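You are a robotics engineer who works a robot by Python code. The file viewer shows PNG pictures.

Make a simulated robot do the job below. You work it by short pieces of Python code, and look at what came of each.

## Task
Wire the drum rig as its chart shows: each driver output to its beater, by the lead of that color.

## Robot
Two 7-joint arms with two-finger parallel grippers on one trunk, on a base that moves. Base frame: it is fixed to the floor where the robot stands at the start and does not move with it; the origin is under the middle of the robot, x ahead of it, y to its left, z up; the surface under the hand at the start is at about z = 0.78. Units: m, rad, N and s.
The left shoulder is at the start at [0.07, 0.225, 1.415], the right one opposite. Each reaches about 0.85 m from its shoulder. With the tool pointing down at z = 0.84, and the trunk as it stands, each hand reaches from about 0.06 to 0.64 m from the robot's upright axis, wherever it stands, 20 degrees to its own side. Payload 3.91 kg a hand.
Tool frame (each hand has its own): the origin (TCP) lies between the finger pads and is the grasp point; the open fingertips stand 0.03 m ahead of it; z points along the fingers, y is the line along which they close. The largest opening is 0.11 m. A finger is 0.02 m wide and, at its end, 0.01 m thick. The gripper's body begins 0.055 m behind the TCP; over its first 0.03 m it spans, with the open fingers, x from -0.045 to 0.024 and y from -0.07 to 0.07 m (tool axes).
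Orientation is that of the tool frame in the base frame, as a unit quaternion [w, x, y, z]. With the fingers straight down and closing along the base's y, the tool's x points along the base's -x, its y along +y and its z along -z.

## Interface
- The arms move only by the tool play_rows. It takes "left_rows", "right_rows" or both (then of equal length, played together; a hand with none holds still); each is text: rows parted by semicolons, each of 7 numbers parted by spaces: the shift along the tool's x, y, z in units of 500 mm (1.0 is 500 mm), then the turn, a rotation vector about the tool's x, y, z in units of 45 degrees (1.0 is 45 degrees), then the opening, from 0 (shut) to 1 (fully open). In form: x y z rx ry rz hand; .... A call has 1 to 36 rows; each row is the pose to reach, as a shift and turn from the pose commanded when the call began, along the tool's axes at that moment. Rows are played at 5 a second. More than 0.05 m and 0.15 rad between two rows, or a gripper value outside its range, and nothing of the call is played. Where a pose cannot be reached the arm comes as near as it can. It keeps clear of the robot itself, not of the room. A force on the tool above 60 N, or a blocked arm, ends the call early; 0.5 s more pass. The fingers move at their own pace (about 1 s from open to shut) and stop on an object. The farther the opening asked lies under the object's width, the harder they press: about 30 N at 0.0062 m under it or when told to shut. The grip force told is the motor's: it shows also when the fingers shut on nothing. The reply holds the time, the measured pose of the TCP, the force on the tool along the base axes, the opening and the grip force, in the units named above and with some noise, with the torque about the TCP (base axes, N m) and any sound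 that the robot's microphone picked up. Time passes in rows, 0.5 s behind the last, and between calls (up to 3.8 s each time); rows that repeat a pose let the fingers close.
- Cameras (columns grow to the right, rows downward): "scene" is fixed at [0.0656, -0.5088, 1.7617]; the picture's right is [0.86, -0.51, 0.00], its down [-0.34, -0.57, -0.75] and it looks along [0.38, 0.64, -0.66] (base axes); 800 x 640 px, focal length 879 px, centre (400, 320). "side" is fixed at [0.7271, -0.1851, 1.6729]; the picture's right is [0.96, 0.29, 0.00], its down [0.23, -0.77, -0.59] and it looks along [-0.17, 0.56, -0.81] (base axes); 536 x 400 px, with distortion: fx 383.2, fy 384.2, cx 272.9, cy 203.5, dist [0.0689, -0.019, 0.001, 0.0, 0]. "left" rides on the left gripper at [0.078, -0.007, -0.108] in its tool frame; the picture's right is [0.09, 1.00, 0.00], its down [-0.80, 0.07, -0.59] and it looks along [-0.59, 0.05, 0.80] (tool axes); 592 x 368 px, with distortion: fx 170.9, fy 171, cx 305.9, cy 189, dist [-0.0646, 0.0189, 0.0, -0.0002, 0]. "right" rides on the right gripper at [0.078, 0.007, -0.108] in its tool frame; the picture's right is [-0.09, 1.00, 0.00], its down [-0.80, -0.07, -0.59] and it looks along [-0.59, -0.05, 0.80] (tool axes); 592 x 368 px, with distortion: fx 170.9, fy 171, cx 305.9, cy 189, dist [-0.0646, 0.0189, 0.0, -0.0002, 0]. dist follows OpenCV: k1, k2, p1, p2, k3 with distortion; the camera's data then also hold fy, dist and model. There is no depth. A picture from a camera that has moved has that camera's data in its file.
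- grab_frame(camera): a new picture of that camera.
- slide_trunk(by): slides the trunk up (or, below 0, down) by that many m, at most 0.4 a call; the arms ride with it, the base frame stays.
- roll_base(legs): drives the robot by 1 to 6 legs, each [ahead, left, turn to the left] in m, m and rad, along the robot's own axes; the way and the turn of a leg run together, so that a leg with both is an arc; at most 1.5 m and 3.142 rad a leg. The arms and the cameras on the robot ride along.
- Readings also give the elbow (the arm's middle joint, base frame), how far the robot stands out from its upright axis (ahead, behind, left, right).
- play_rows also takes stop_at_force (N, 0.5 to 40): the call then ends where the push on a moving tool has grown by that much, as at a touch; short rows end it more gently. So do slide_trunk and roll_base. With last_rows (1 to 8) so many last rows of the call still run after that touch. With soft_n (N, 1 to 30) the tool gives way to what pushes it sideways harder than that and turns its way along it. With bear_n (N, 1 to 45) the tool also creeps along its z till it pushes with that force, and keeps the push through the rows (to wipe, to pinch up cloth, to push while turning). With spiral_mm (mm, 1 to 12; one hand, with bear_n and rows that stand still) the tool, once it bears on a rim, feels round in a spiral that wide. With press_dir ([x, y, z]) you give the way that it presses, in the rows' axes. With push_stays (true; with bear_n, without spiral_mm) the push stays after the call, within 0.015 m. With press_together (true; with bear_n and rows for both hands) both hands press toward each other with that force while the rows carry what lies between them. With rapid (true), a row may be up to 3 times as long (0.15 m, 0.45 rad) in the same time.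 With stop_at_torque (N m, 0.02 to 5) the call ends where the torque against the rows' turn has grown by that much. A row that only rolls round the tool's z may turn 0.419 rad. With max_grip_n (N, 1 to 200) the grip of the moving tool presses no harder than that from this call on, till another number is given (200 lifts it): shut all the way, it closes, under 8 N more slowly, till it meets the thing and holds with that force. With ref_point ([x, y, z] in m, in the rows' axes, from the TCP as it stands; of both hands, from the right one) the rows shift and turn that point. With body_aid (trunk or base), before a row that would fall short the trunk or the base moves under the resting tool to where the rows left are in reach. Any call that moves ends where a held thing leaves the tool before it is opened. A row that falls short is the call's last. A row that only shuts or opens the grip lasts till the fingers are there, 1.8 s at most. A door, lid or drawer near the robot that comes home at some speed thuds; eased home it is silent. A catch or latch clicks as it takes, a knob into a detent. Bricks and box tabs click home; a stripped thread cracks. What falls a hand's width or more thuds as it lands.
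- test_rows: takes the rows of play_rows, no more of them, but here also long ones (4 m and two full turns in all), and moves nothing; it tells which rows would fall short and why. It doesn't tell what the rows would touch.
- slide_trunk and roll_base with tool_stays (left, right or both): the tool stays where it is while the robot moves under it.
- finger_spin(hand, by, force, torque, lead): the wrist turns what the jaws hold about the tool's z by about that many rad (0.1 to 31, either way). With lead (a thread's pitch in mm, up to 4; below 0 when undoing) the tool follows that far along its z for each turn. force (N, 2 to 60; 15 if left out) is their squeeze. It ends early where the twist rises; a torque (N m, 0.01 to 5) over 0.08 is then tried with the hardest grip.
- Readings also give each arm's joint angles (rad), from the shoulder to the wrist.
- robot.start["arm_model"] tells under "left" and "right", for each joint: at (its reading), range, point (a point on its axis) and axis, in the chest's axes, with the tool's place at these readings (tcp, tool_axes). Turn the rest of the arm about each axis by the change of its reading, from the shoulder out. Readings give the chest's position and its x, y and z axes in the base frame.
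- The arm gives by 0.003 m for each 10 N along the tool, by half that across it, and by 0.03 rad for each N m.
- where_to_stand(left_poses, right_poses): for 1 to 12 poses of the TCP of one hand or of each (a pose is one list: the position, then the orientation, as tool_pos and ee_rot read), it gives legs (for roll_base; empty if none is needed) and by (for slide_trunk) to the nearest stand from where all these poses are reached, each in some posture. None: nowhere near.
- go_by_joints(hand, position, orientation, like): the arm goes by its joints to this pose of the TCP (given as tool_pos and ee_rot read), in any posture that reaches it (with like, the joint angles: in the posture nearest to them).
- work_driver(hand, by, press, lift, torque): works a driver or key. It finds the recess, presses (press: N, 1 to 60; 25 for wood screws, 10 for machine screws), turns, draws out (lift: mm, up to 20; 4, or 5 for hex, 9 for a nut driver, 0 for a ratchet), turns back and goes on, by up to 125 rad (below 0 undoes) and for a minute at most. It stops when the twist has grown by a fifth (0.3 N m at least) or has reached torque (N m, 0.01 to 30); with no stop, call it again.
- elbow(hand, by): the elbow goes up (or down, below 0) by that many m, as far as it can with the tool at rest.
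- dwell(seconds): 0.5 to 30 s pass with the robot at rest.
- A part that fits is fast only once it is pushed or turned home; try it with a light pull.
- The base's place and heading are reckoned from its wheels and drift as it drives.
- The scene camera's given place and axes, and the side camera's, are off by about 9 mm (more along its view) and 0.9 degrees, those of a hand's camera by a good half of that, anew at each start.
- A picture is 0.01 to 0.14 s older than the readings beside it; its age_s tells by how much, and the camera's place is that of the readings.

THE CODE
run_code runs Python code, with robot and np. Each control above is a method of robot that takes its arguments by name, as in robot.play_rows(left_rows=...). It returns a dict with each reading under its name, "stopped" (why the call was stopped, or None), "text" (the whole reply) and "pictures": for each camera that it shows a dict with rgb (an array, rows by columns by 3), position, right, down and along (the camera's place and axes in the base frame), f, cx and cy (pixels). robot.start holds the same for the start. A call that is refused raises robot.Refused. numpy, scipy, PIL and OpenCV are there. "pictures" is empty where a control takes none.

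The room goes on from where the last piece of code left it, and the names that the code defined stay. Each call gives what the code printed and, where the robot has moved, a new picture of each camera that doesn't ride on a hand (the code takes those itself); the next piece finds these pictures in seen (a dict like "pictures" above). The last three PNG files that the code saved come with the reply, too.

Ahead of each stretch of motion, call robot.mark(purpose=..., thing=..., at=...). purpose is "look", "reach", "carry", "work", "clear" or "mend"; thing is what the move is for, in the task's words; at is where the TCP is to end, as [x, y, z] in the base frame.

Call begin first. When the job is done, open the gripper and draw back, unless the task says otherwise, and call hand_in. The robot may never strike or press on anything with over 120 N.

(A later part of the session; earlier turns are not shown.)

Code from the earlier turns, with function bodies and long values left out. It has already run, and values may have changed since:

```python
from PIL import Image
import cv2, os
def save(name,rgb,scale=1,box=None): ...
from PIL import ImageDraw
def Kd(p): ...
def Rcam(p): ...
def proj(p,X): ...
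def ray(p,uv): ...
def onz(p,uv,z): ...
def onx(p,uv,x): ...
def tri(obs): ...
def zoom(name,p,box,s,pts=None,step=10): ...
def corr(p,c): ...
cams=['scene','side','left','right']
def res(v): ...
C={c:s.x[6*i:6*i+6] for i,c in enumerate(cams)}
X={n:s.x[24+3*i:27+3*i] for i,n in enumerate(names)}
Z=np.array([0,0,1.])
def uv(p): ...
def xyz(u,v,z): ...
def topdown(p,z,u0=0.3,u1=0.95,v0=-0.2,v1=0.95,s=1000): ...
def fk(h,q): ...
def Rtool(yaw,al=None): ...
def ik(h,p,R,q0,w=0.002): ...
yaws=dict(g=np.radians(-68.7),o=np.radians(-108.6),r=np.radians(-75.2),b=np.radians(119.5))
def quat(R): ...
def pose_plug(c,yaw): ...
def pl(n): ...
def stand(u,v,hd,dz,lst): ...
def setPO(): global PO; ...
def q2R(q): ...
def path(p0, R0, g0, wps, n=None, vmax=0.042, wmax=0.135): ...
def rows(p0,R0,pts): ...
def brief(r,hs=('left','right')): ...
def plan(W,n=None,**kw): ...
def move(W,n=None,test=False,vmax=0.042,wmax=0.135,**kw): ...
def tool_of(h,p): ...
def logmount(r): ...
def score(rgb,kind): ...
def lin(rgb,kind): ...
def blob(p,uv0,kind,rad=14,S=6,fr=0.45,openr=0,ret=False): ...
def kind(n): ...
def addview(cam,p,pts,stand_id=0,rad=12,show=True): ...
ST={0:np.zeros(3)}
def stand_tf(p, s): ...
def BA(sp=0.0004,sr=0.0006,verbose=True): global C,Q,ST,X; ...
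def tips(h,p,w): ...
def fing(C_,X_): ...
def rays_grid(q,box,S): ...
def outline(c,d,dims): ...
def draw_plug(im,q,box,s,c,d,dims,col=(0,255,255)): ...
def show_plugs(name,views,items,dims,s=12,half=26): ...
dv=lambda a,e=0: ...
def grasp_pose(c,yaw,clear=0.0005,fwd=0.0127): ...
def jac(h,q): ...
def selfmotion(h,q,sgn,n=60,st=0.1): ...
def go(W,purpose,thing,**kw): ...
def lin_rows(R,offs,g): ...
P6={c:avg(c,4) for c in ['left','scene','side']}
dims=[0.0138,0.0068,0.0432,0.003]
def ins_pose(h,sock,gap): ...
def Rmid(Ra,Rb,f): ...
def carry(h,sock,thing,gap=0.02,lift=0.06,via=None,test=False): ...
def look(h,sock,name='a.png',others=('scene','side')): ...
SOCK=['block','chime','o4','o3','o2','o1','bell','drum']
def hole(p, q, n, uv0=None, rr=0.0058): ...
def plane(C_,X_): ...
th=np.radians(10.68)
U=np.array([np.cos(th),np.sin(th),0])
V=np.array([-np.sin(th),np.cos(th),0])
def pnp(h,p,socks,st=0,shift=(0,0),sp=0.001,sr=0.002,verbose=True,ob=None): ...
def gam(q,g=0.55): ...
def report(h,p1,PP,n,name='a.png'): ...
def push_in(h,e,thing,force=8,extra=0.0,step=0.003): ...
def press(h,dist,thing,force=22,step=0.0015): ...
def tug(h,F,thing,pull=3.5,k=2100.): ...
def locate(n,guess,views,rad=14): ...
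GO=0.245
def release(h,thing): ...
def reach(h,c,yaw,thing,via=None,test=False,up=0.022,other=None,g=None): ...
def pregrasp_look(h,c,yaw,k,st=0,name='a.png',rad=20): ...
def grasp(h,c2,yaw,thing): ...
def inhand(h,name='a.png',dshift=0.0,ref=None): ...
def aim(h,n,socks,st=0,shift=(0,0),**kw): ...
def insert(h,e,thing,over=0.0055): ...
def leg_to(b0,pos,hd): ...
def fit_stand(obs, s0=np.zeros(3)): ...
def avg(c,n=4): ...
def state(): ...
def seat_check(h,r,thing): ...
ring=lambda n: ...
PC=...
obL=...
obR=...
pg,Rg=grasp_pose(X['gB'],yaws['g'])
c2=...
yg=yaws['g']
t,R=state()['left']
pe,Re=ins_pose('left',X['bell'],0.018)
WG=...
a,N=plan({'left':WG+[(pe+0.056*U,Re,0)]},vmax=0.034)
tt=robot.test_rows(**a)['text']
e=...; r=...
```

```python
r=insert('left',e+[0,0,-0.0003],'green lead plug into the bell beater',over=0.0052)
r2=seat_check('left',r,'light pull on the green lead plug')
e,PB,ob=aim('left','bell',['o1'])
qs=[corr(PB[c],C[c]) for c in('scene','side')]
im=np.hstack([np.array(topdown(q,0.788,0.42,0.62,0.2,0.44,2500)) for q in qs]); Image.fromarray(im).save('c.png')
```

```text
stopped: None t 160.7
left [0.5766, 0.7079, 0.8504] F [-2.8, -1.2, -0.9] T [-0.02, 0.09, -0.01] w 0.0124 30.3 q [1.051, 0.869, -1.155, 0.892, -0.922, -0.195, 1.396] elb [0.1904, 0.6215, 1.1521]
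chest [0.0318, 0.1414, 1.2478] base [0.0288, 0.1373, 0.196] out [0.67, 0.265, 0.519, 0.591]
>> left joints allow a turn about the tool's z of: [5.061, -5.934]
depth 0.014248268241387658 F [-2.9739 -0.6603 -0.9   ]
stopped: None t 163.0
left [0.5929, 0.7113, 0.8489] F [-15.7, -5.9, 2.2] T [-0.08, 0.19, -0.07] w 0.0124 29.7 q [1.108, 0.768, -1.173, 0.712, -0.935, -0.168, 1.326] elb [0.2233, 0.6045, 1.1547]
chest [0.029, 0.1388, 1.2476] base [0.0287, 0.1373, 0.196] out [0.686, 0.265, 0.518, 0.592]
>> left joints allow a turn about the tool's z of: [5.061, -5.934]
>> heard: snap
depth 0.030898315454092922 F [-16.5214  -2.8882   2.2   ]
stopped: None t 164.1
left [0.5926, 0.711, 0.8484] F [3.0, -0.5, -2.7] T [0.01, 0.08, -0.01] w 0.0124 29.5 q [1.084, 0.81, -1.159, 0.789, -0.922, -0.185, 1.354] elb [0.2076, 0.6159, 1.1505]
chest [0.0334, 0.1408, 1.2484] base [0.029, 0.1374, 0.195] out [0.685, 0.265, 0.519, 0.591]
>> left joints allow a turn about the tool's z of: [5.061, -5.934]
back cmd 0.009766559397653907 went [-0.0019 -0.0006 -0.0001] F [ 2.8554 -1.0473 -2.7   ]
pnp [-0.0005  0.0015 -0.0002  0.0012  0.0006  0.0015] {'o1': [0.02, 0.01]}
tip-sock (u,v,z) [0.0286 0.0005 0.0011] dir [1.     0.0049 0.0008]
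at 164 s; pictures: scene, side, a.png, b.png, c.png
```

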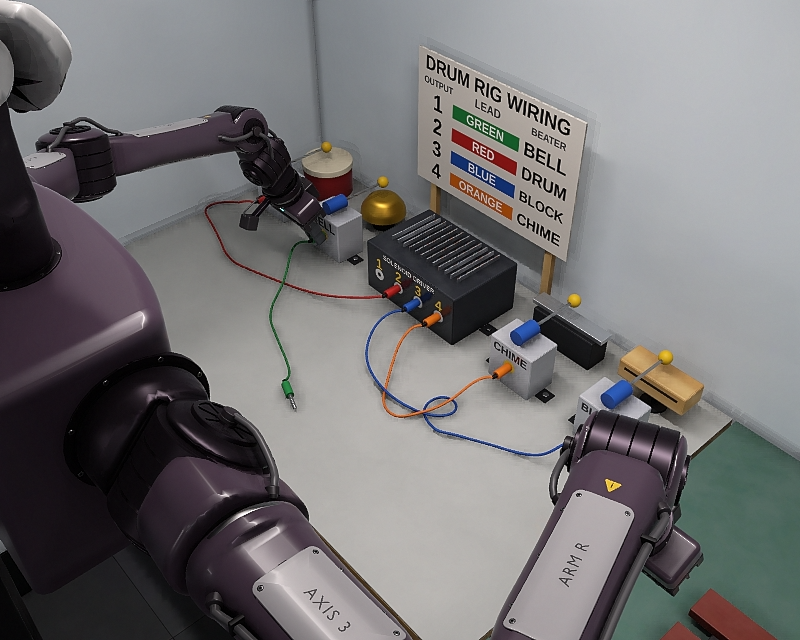

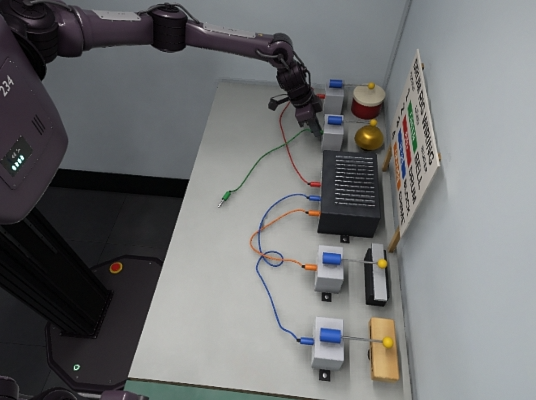

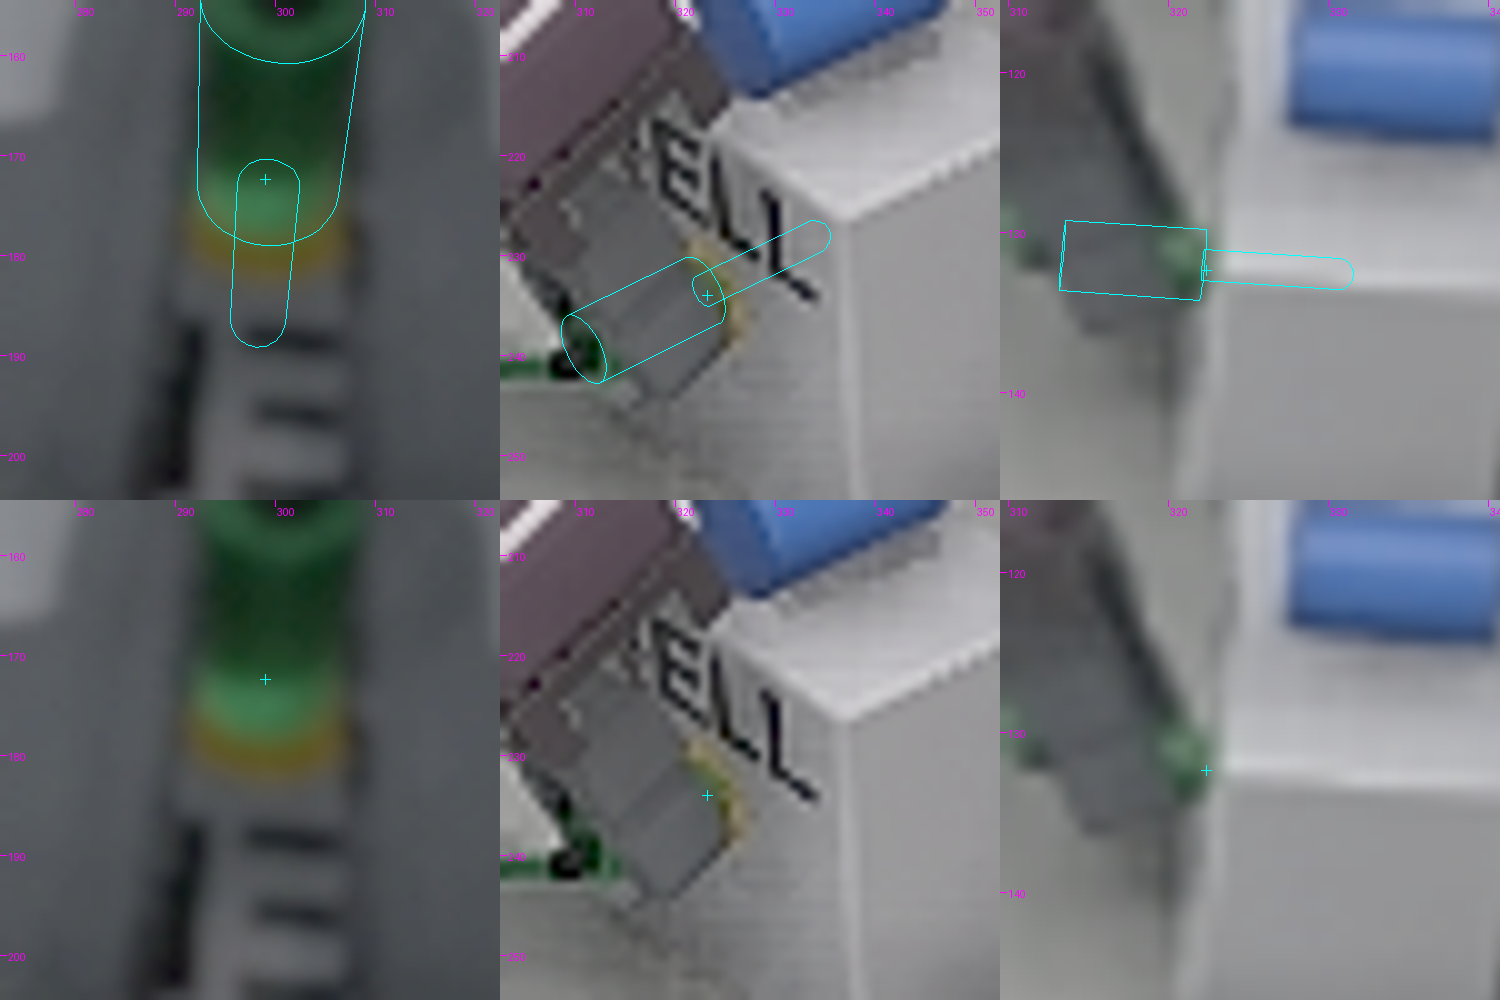

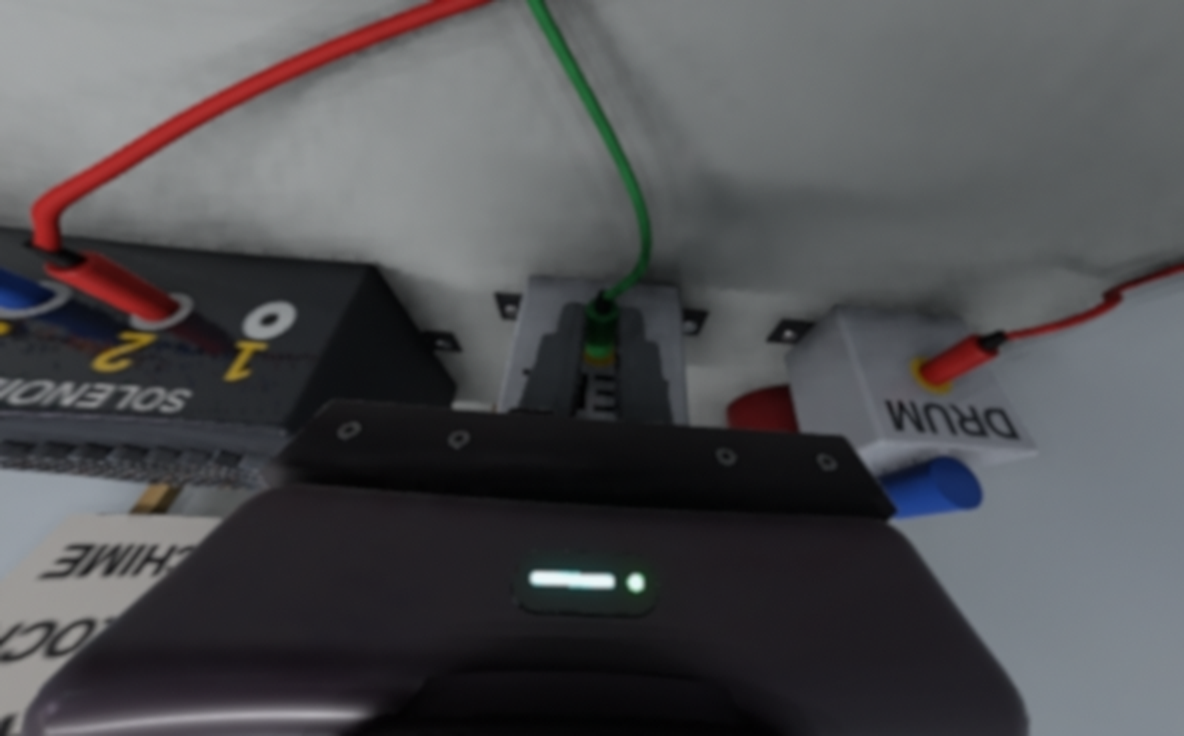

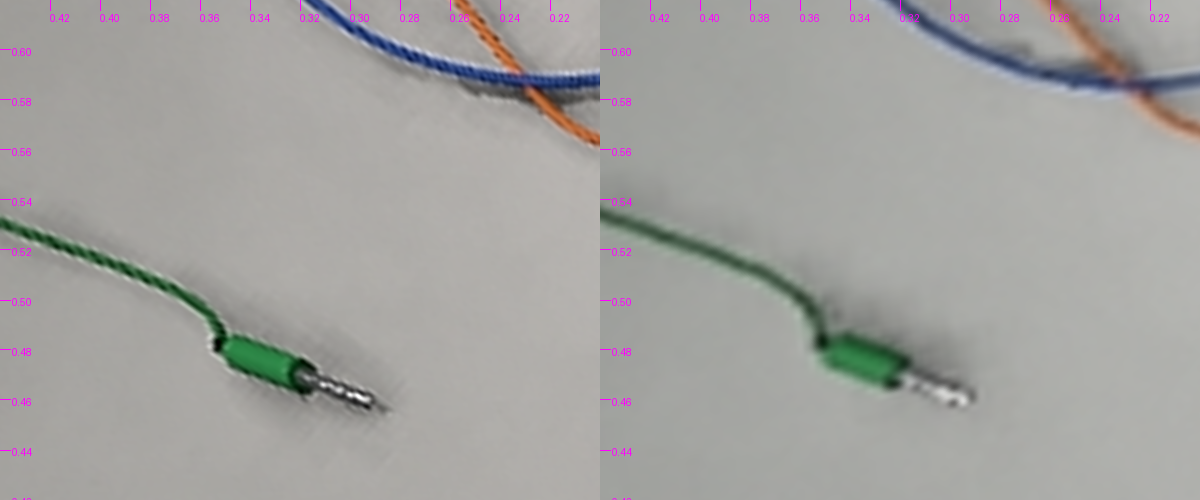

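```python
g0=xyz(0.476,0.334,0.789); obs=locate('gA',g0,qs); X['gA']=tri(obs); print(X['gA'],uv(X['gA'])); X['gA'][2]=0.789
ygA=np.radians(-110.4)+th
show_plugs('a.png',qs,[(X['gA']*[1,1,0]+0.7873*Z,dv(ygA))],dims,s=10,half=30)
# red lead in 3-D: search the point that is reddest in all views, for several v
qq=[corr(PC[c],C[c]) for c in('side',)]+[qs[0],corr(PB['left'],C['left'])]
for v in(0.39,0.40,0.41,0.42,0.43,0.445,0.46):
    uu,zz=np.meshgrid(np.arange(0.62,0.72,0.0005),np.arange(0.78,0.84,0.0005)); Pt=uu[...,None]*U+v*V+zz[...,None]*Z
    sc=1
    for q in qq:
        m=proj(q,Pt.reshape(-1,3)).astype(np.float32).reshape(*uu.shape,2); s_=np.clip(lin(q['rgb'],'r'),0,None).astype(np.float32)
        sc=sc*cv2.remap(s_,m[...,0],m[...,1],cv2.INTER_LINEAR)
    k=np.unravel_index(sc.argmax(),sc.shape); print(v,round(uu[k],4),round(zz[k],4),int(sc[k]))
```

```text
gA shift px [-0.6  -0.41] [0.4054 0.4177 0.789 ]
gA shift px [ 0.11 -0.29] [0.4058 0.4175 0.789 ]
[0.4056 0.4179 0.7886] [0.476  0.3355 0.7886]
0.39 0.6925 0.822 438482
0.4 0.687 0.8175 397427
0.41 0.682 0.814 366550
0.42 0.678 0.81 369162
0.43 0.674 0.806 341746
0.445 0.667 0.8025 295234
0.46 0.66 0.7995 272335
at 164 s; pictures: a.png
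```

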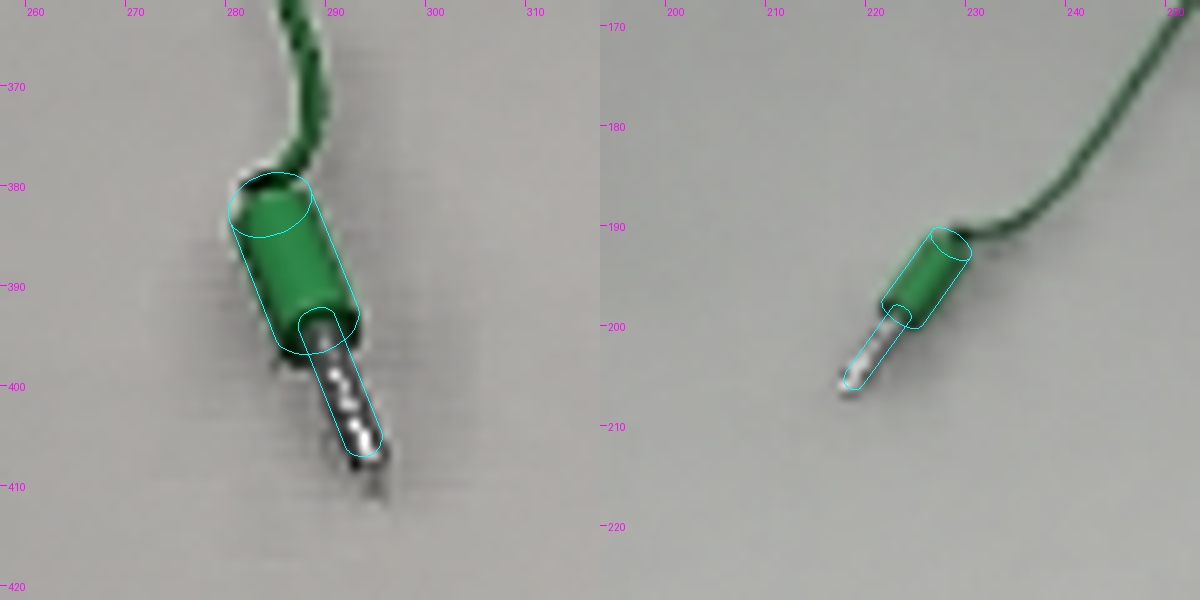

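```python
release('left','green lead plug in the bell beater')
r=reach('left',X['gA'],ygA,'second green lead plug')
if r:
    PP,q,c2=pregrasp_look('left',X['gA'],ygA,'g')
    show_plugs('a.png',[q,corr(PP['scene'],C['scene'])],[(c2*[1,1,0]+0.7873*Z-0.0008*dv(ygA),dv(ygA))],dims,s=8,half=40)
```

```text
stopped: None t 166.2
left [0.5908, 0.7109, 0.8512] F [0.3, 0.0, 0.6] T [0.02, 0.03, 0.04] w 0.0267 0.0 q [1.084, 0.81, -1.157, 0.791, -0.925, -0.188, 1.356] elb [0.2076, 0.6159, 1.1505]
chest [0.0319, 0.141, 1.2482] base [0.0288, 0.1373, 0.196] out [0.685, 0.265, 0.518, 0.591]
>> left joints allow a turn about the tool's z of: [5.061, -5.934]
stopped: None t 170.1
left [0.4036, 0.4359, 0.833] F [0.1, 0.1, 0.8] T [0.02, 0.03, 0.0] w 0.0267 0.1 q [0.988, 0.981, -1.335, 1.614, -1.234, 0.099, 0.176] elb [0.1611, 0.6375, 1.1515]
chest [0.0313, 0.1401, 1.2479] base [0.0288, 0.1373, 0.196] out [0.516, 0.265, 0.535, 0.592]
>> left joints allow a turn about the tool's z of: [3.316, -2.793]
plug seen [0.4044 0.4136 0.789 ] shift [-0.0012 -0.0043  0.    ] px [-0.7174  3.1137]
at 170 s; pictures: scene, side, a.png
```

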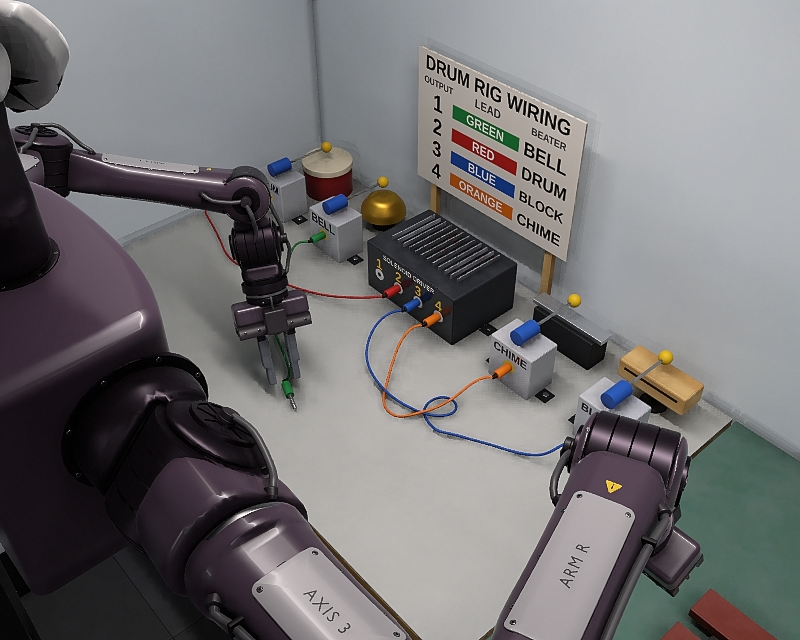

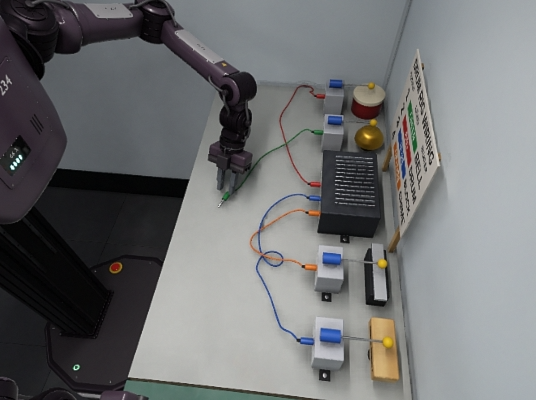

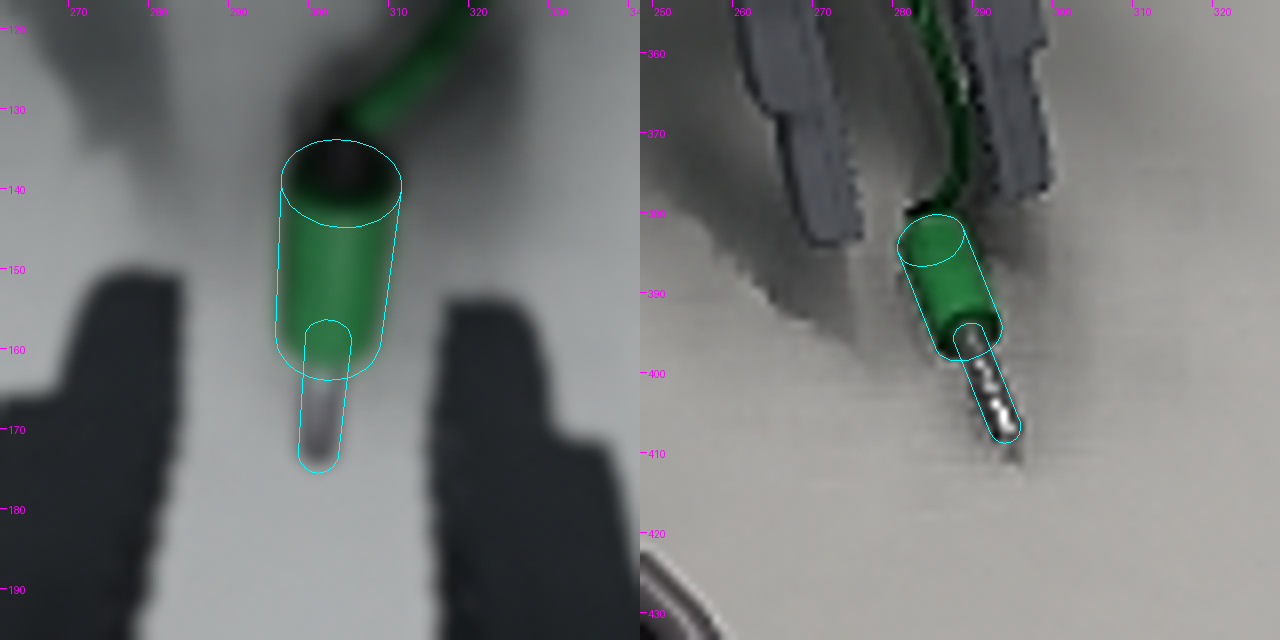

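```python
r=grasp('left',c2-0.0008*dv(ygA),ygA,'second green lead plug')
if r and 0.011<r['left_grip_width']<0.0145:
    pin=inhand('left',name='c.png',ref=P6['left'])
    r=carry('left',X['o1'],'green lead plug to driver output 1',gap=0.018,lift=0.045)
    if r: e,PB,ob=aim('left','o1',['o1'],sp=0.0015,sr=0.003)
```

```text
stopped: None t 171.0
left [0.4079, 0.4321, 0.8165] F [0.5, 0.1, -0.2] T [0.0, -0.02, 0.01] w 0.0267 0.1 q [0.965, 0.949, -1.347, 1.567, -1.206, 0.096, 0.162] elb [0.165, 0.6327, 1.1423]
chest [0.0313, 0.14, 1.2478] base [0.0288, 0.1373, 0.196] out [0.518, 0.265, 0.529, 0.592]
>> left joints allow a turn about the tool's z of: [3.316, -2.967]
stopped: stopped in row 7 (left hand): the force on the tool changed by as much as was asked; the commanded pose now lies on the row's line, as far along as the tool got t 172.9
left [0.4083, 0.4347, 0.812] F [-0.4, -0.1, -0.2] T [0.0, -0.05, -0.01] w 0.0267 0.0 q [0.962, 0.942, -1.351, 1.546, -1.201, 0.098, 0.147] elb [0.1662, 0.6317, 1.1416]
chest [0.0313, 0.14, 1.2478] base [0.0288, 0.1373, 0.196] out [0.52, 0.265, 0.527, 0.592]
>> left joints allow a turn about the tool's z of: [3.316, -2.967]
>> stopped in row 7 (left hand): the force on the tool changed by as much as was asked; the commanded pose now lies on the row's line, as far along as the tool got
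at touch [0.001  0.0013 0.0011]
stopped: None t 174.3
left [0.4082, 0.4347, 0.8116] F [-0.5, 0.3, -0.1] T [0.02, 0.03, 0.01] w 0.0126 29.8 q [0.962, 0.941, -1.351, 1.543, -1.201, 0.098, 0.145] elb [0.1678, 0.6336, 1.1413]
chest [0.0311, 0.1399, 1.2479] base [0.0288, 0.1373, 0.196] out [0.52, 0.265, 0.527, 0.592]
>> left joints allow a turn about the tool's z of: [3.316, -2.967]
stopped: None t 178.4
left [0.5782, 0.5465, 0.8472] F [0.2, 0.3, -0.5] T [-0.01, 0.0, 0.02] w 0.0126 29.8 q [0.915, 0.827, -1.087, 1.346, -0.956, -0.527, 1.728] elb [0.1844, 0.6139, 1.1248]
chest [0.0315, 0.1411, 1.2479] base [0.0288, 0.1373, 0.196] out [0.64, 0.265, 0.508, 0.592]
>> left joints allow a turn about the tool's z of: [5.411, -3.84]
pnp [-0.0008  0.0014 -0.0001  0.0019  0.001   0.0001] {'o1': [0.02, 0.01]}
tip-sock (u,v,z) [-0.0173  0.0007 -0.0003] dir [ 1.     -0.0012  0.0069]
at 178 s; pictures: scene, side, c.png, a.png, b.png
```

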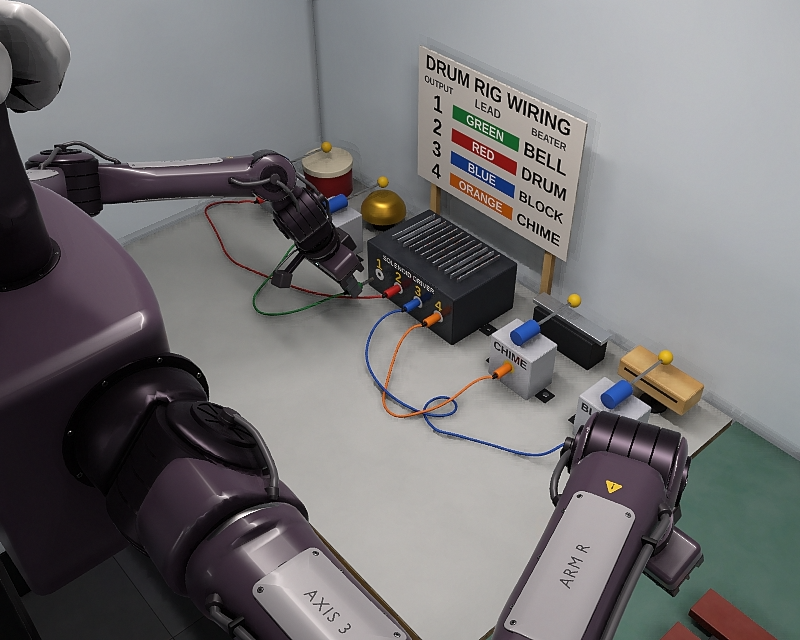

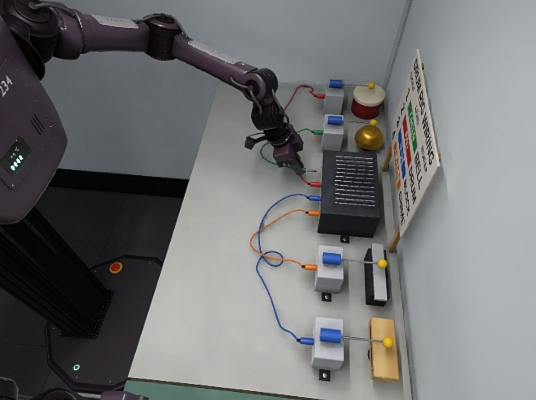

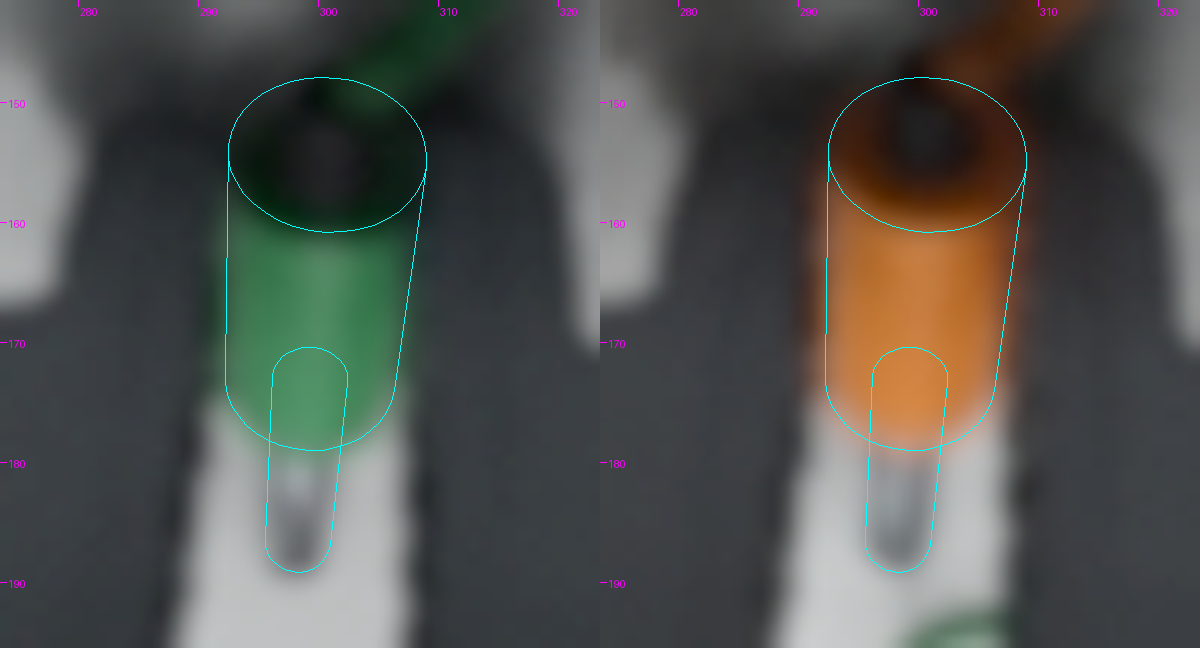

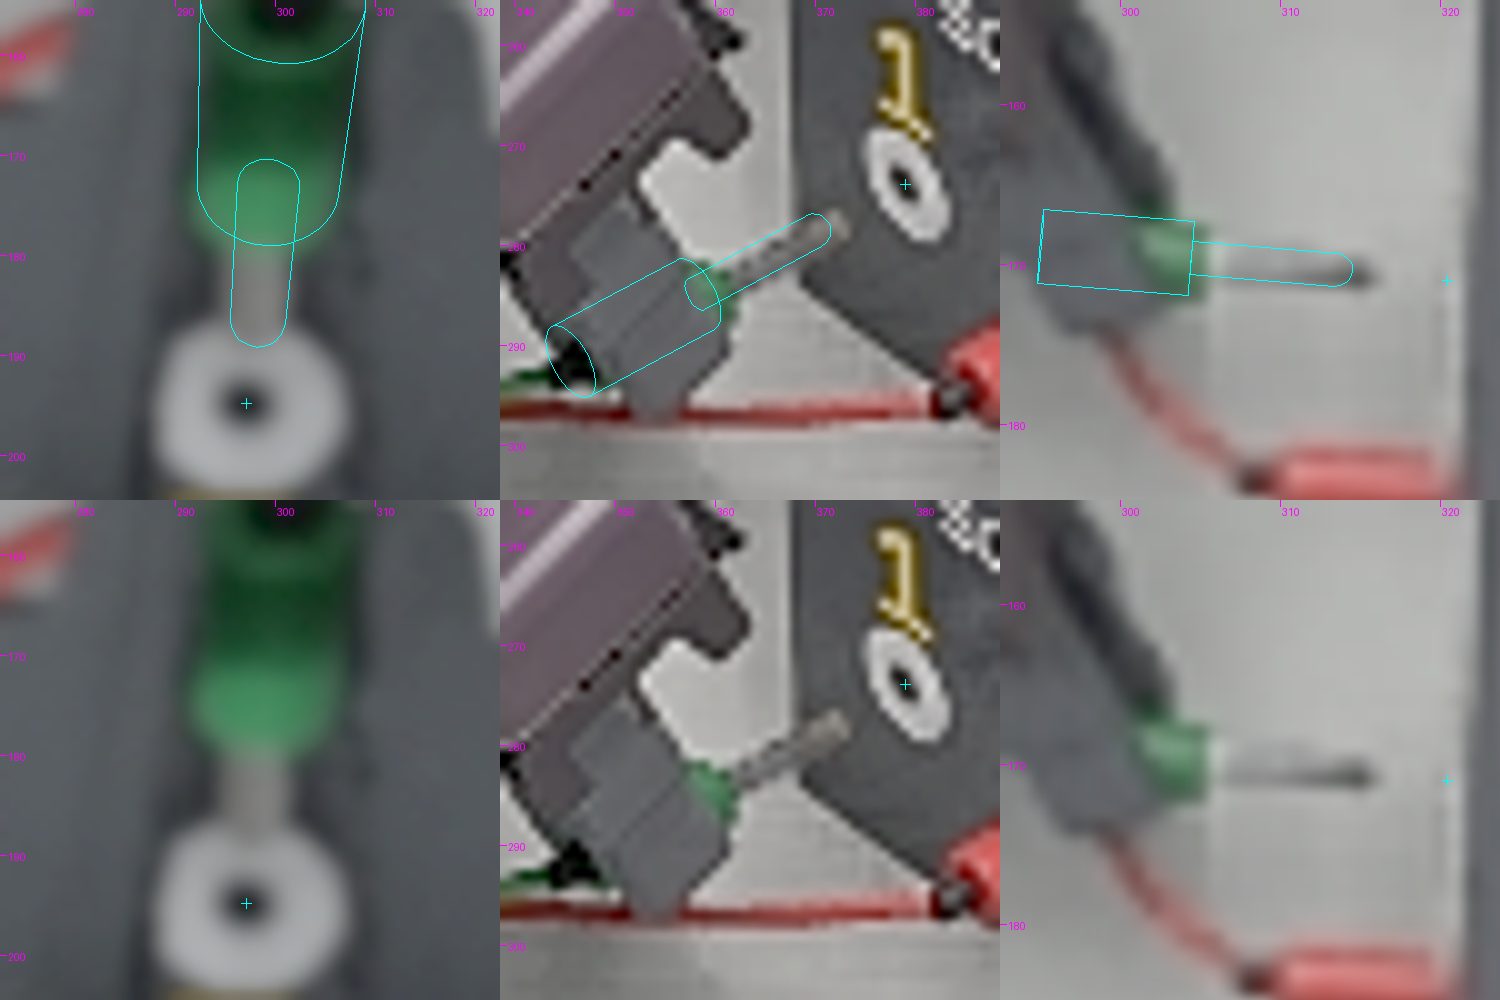

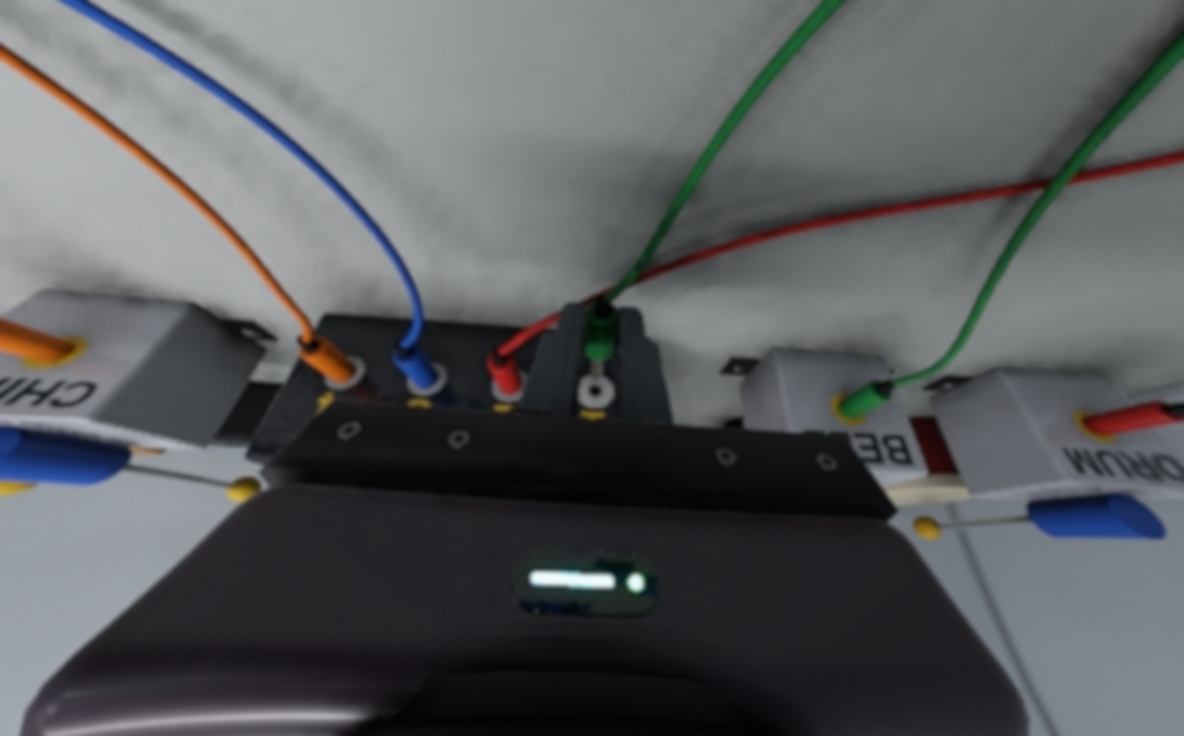

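```python
r=insert('left',np.array([-0.0152,0.0006,-0.001]),'green lead plug into driver output 1',over=0.0052)
r2=seat_check('left',r,'light pull on the green lead plug')
PB={c:avg(c,4) for c in('left','scene','side')}
e,d=report('left',PB['left'],PB,'o1'); save('b.png',PB['left']['rgb'],2)
```

```text
stopped: None t 180.3
left [0.6033, 0.5518, 0.8493] F [-3.5, -0.3, 1.5] T [-0.02, -0.01, -0.01] w 0.0126 29.8 q [0.965, 0.747, -1.084, 1.201, -0.967, -0.499, 1.665] elb [0.2067, 0.6017, 1.1227]
chest [0.032, 0.14, 1.2491] base [0.0287, 0.1373, 0.196] out [0.665, 0.265, 0.49, 0.592]
>> left joints allow a turn about the tool's z of: [5.411, -4.014]
depth 0.011587389945886721 F [-3.495   0.3538  1.5   ]
stopped: None t 182.6
left [0.6209, 0.555, 0.8495] F [-13.3, -3.1, 4.3] T [-0.03, 0.09, 0.06] w 0.0126 30.0 q [1.018, 0.679, -1.117, 1.07, -0.956, -0.468, 1.623] elb [0.2265, 0.5882, 1.1291]
chest [0.0289, 0.1393, 1.2497] base [0.0287, 0.1373, 0.196] out [0.684, 0.265, 0.473, 0.592]
>> left joints allow a turn about the tool's z of: [5.411, -4.189]
>> heard: snap
depth 0.028648595250900064 F [-13.6441  -0.5815   4.3   ]
stopped: None t 183.7
left [0.6206, 0.5538, 0.8486] F [3.0, 0.2, 2.1] T [0.02, -0.1, 0.03] w 0.0126 30.1 q [1.002, 0.702, -1.112, 1.112, -0.942, -0.476, 1.635] elb [0.2208, 0.5896, 1.127]
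chest [0.0328, 0.1404, 1.2503] base [0.029, 0.1374, 0.196] out [0.683, 0.265, 0.479, 0.592]
>> left joints allow a turn about the tool's z of: [5.411, -4.014]
back cmd 0.008362982708505402 went [ 0.0008  0.0007 -0.0017] F [ 2.9851 -0.3594  2.1   ]
tip-sock (u,v,z) [0.0269 0.0001 0.0005] dir [ 1.     -0.0003  0.0067]
at 184 s; pictures: scene, side, a.png, b.png
```

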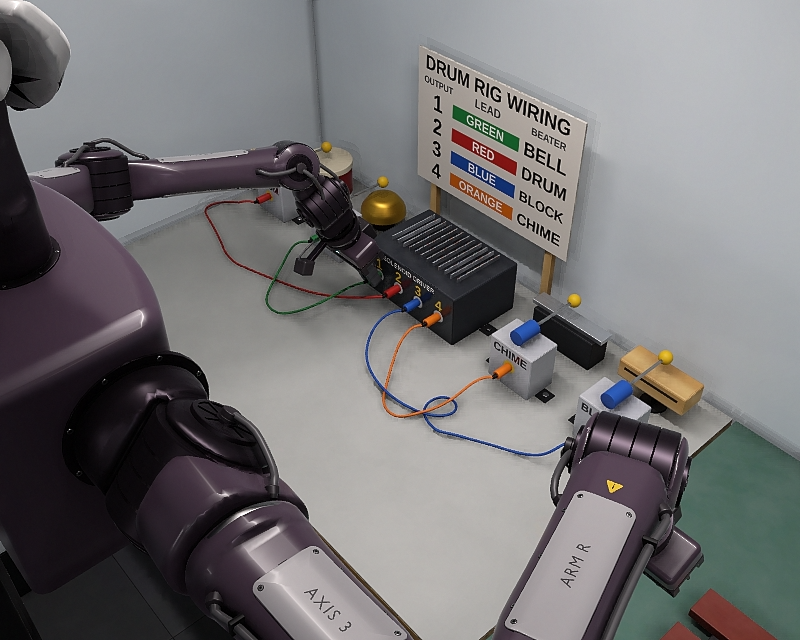

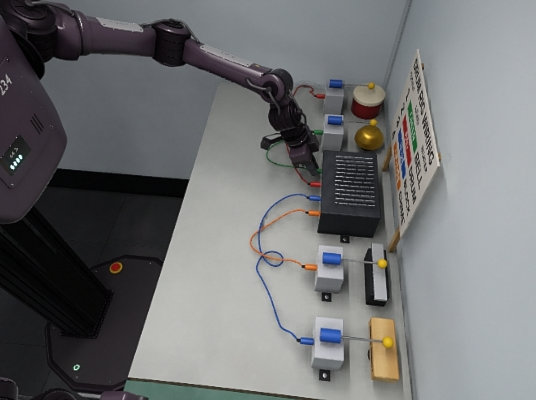

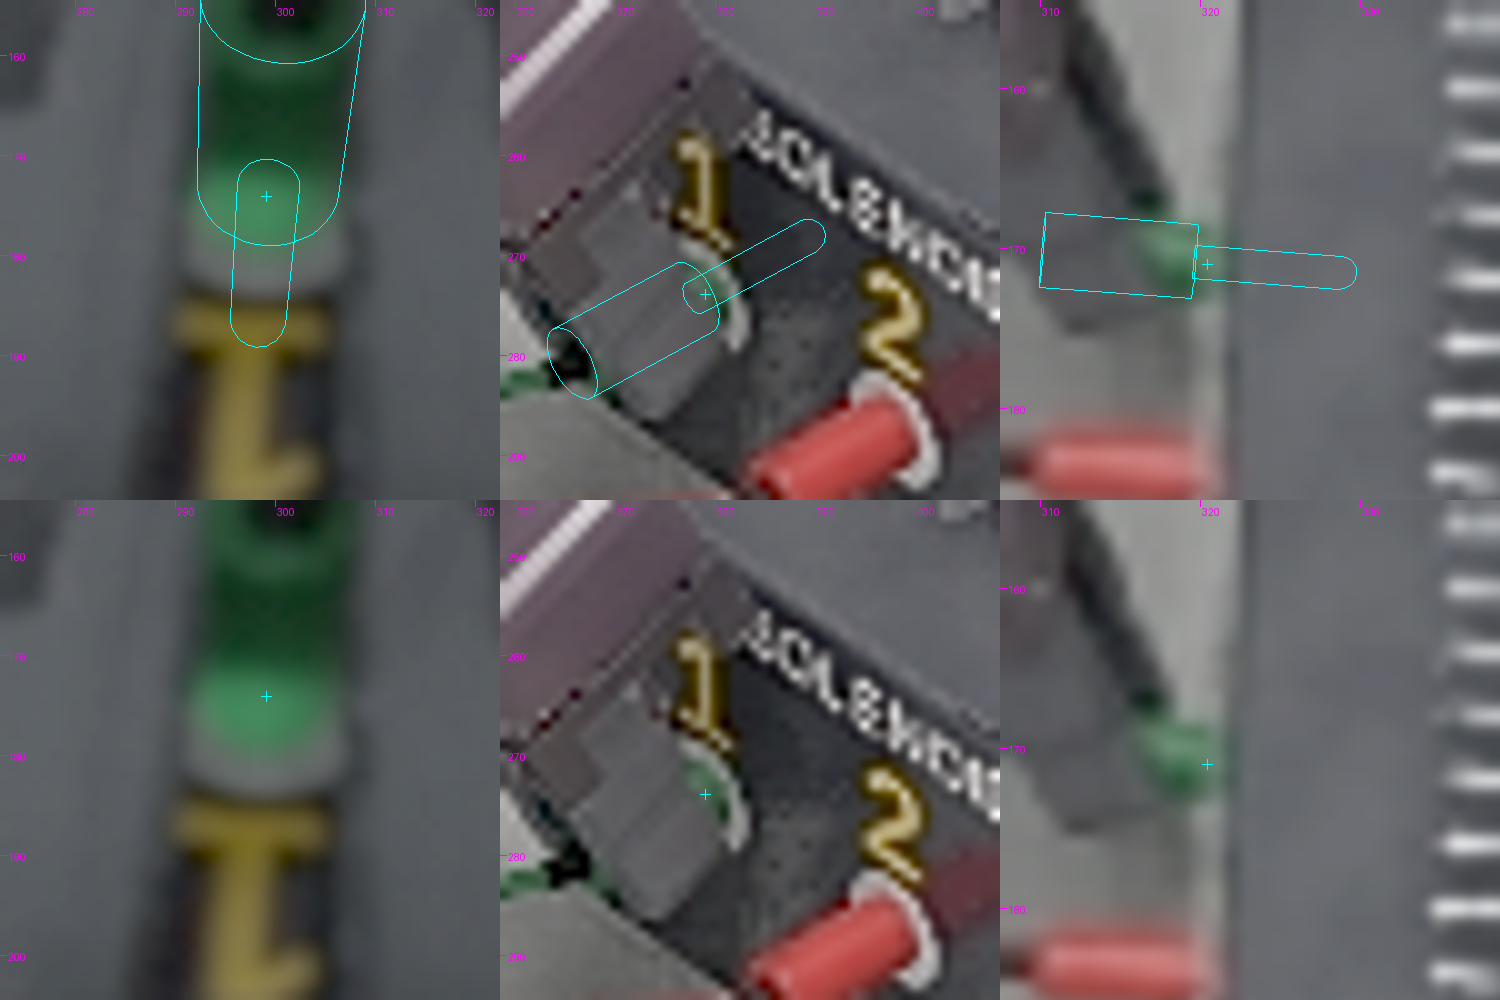

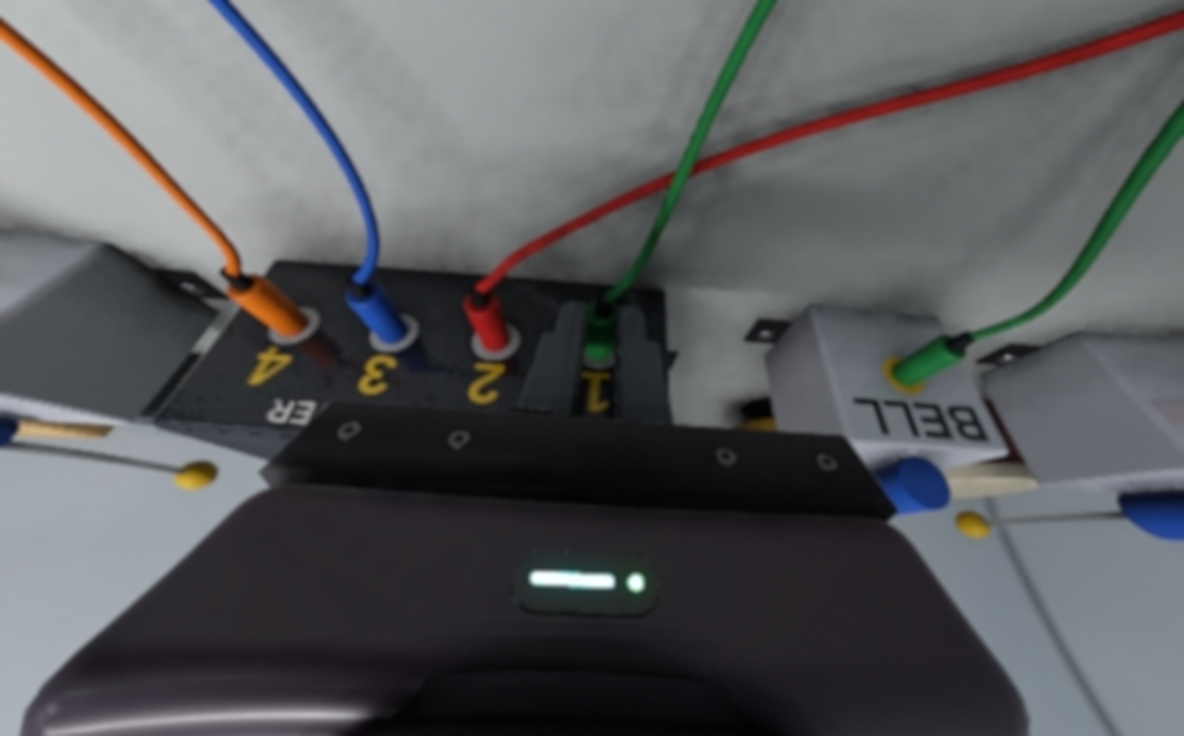

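```python
release('left','green lead plug in driver output 1')
t,R=state()['left']
r=go({'left':[(t+0.04*Z-0.015*U,R,GO),(xyz(0.62,0.43,0.96),R,0.5),(xyz(0.54,0.43,1.0),R,1.0)]},'clear','hand clear of the wired drum rig',vmax=0.03)
PF={c:avg(c,6) for c in cams}
def sheet(cam,half,s):
    q=gam(corr(PF[cam],C[cam]),0.75); ims=[]
    for n in SOCK[::-1]:
        c=X[n]-dims[0]*U; m=proj(q,c)[0]; box=(int(m[0])-half,int(m[1])-half,int(m[0])+half,int(m[1])+half)
        im=zoom(None,q,box,s,None,100); D=ImageDraw.Draw(im); a,b,_=outline(c,U,dims)
        hh=cv2.convexHull(((proj(q,np.vstack([a,b]))-box[:2]+.5)*s).astype(np.float32))[:,0]; D.line([tuple(x) for x in hh]+[tuple(hh[0])],fill=(0,255,255)); D.text((4,20),n,fill='white'); ims.append(np.array(im))
    return np.vstack([np.hstack(ims[:4]),np.hstack(ims[4:])])
Image.fromarray(sheet('scene',20,8)).save('a.png'); Image.fromarray(sheet('side',16,10)).save('b.png')
save('c.png',PF['scene']['rgb'],2,(190,30,720,500))
```

```text
stopped: None t 184.6
left [0.6199, 0.5533, 0.8483] F [0.3, -0.6, 1.0] T [-0.01, -0.03, -0.01] w 0.0275 0.0 q [1.0, 0.702, -1.114, 1.112, -0.941, -0.478, 1.635] elb [0.2208, 0.5896, 1.127]
chest [0.0319, 0.14, 1.2505] base [0.0287, 0.1373, 0.196] out [0.682, 0.265, 0.479, 0.592]
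>> left joints allow a turn about the tool's z of: [5.411, -4.014]
stopped: None t 187.0
left [0.4495, 0.5274, 1.0008] F [-0.4, 0.3, 0.1] T [-0.02, -0.03, 0.01] w 0.1097 0.2 q [1.042, 1.243, -0.986, 2.061, -1.37, -0.407, 2.255] elb [0.0961, 0.6665, 1.2037]
chest [0.0315, 0.1402, 1.2511] base [0.0288, 0.1373, 0.196] out [0.511, 0.265, 0.578, 0.591]
>> left joints allow a turn about the tool's z of: [5.236, -0.698]
at 187 s; pictures: scene, side, a.png, b.png, c.png
```

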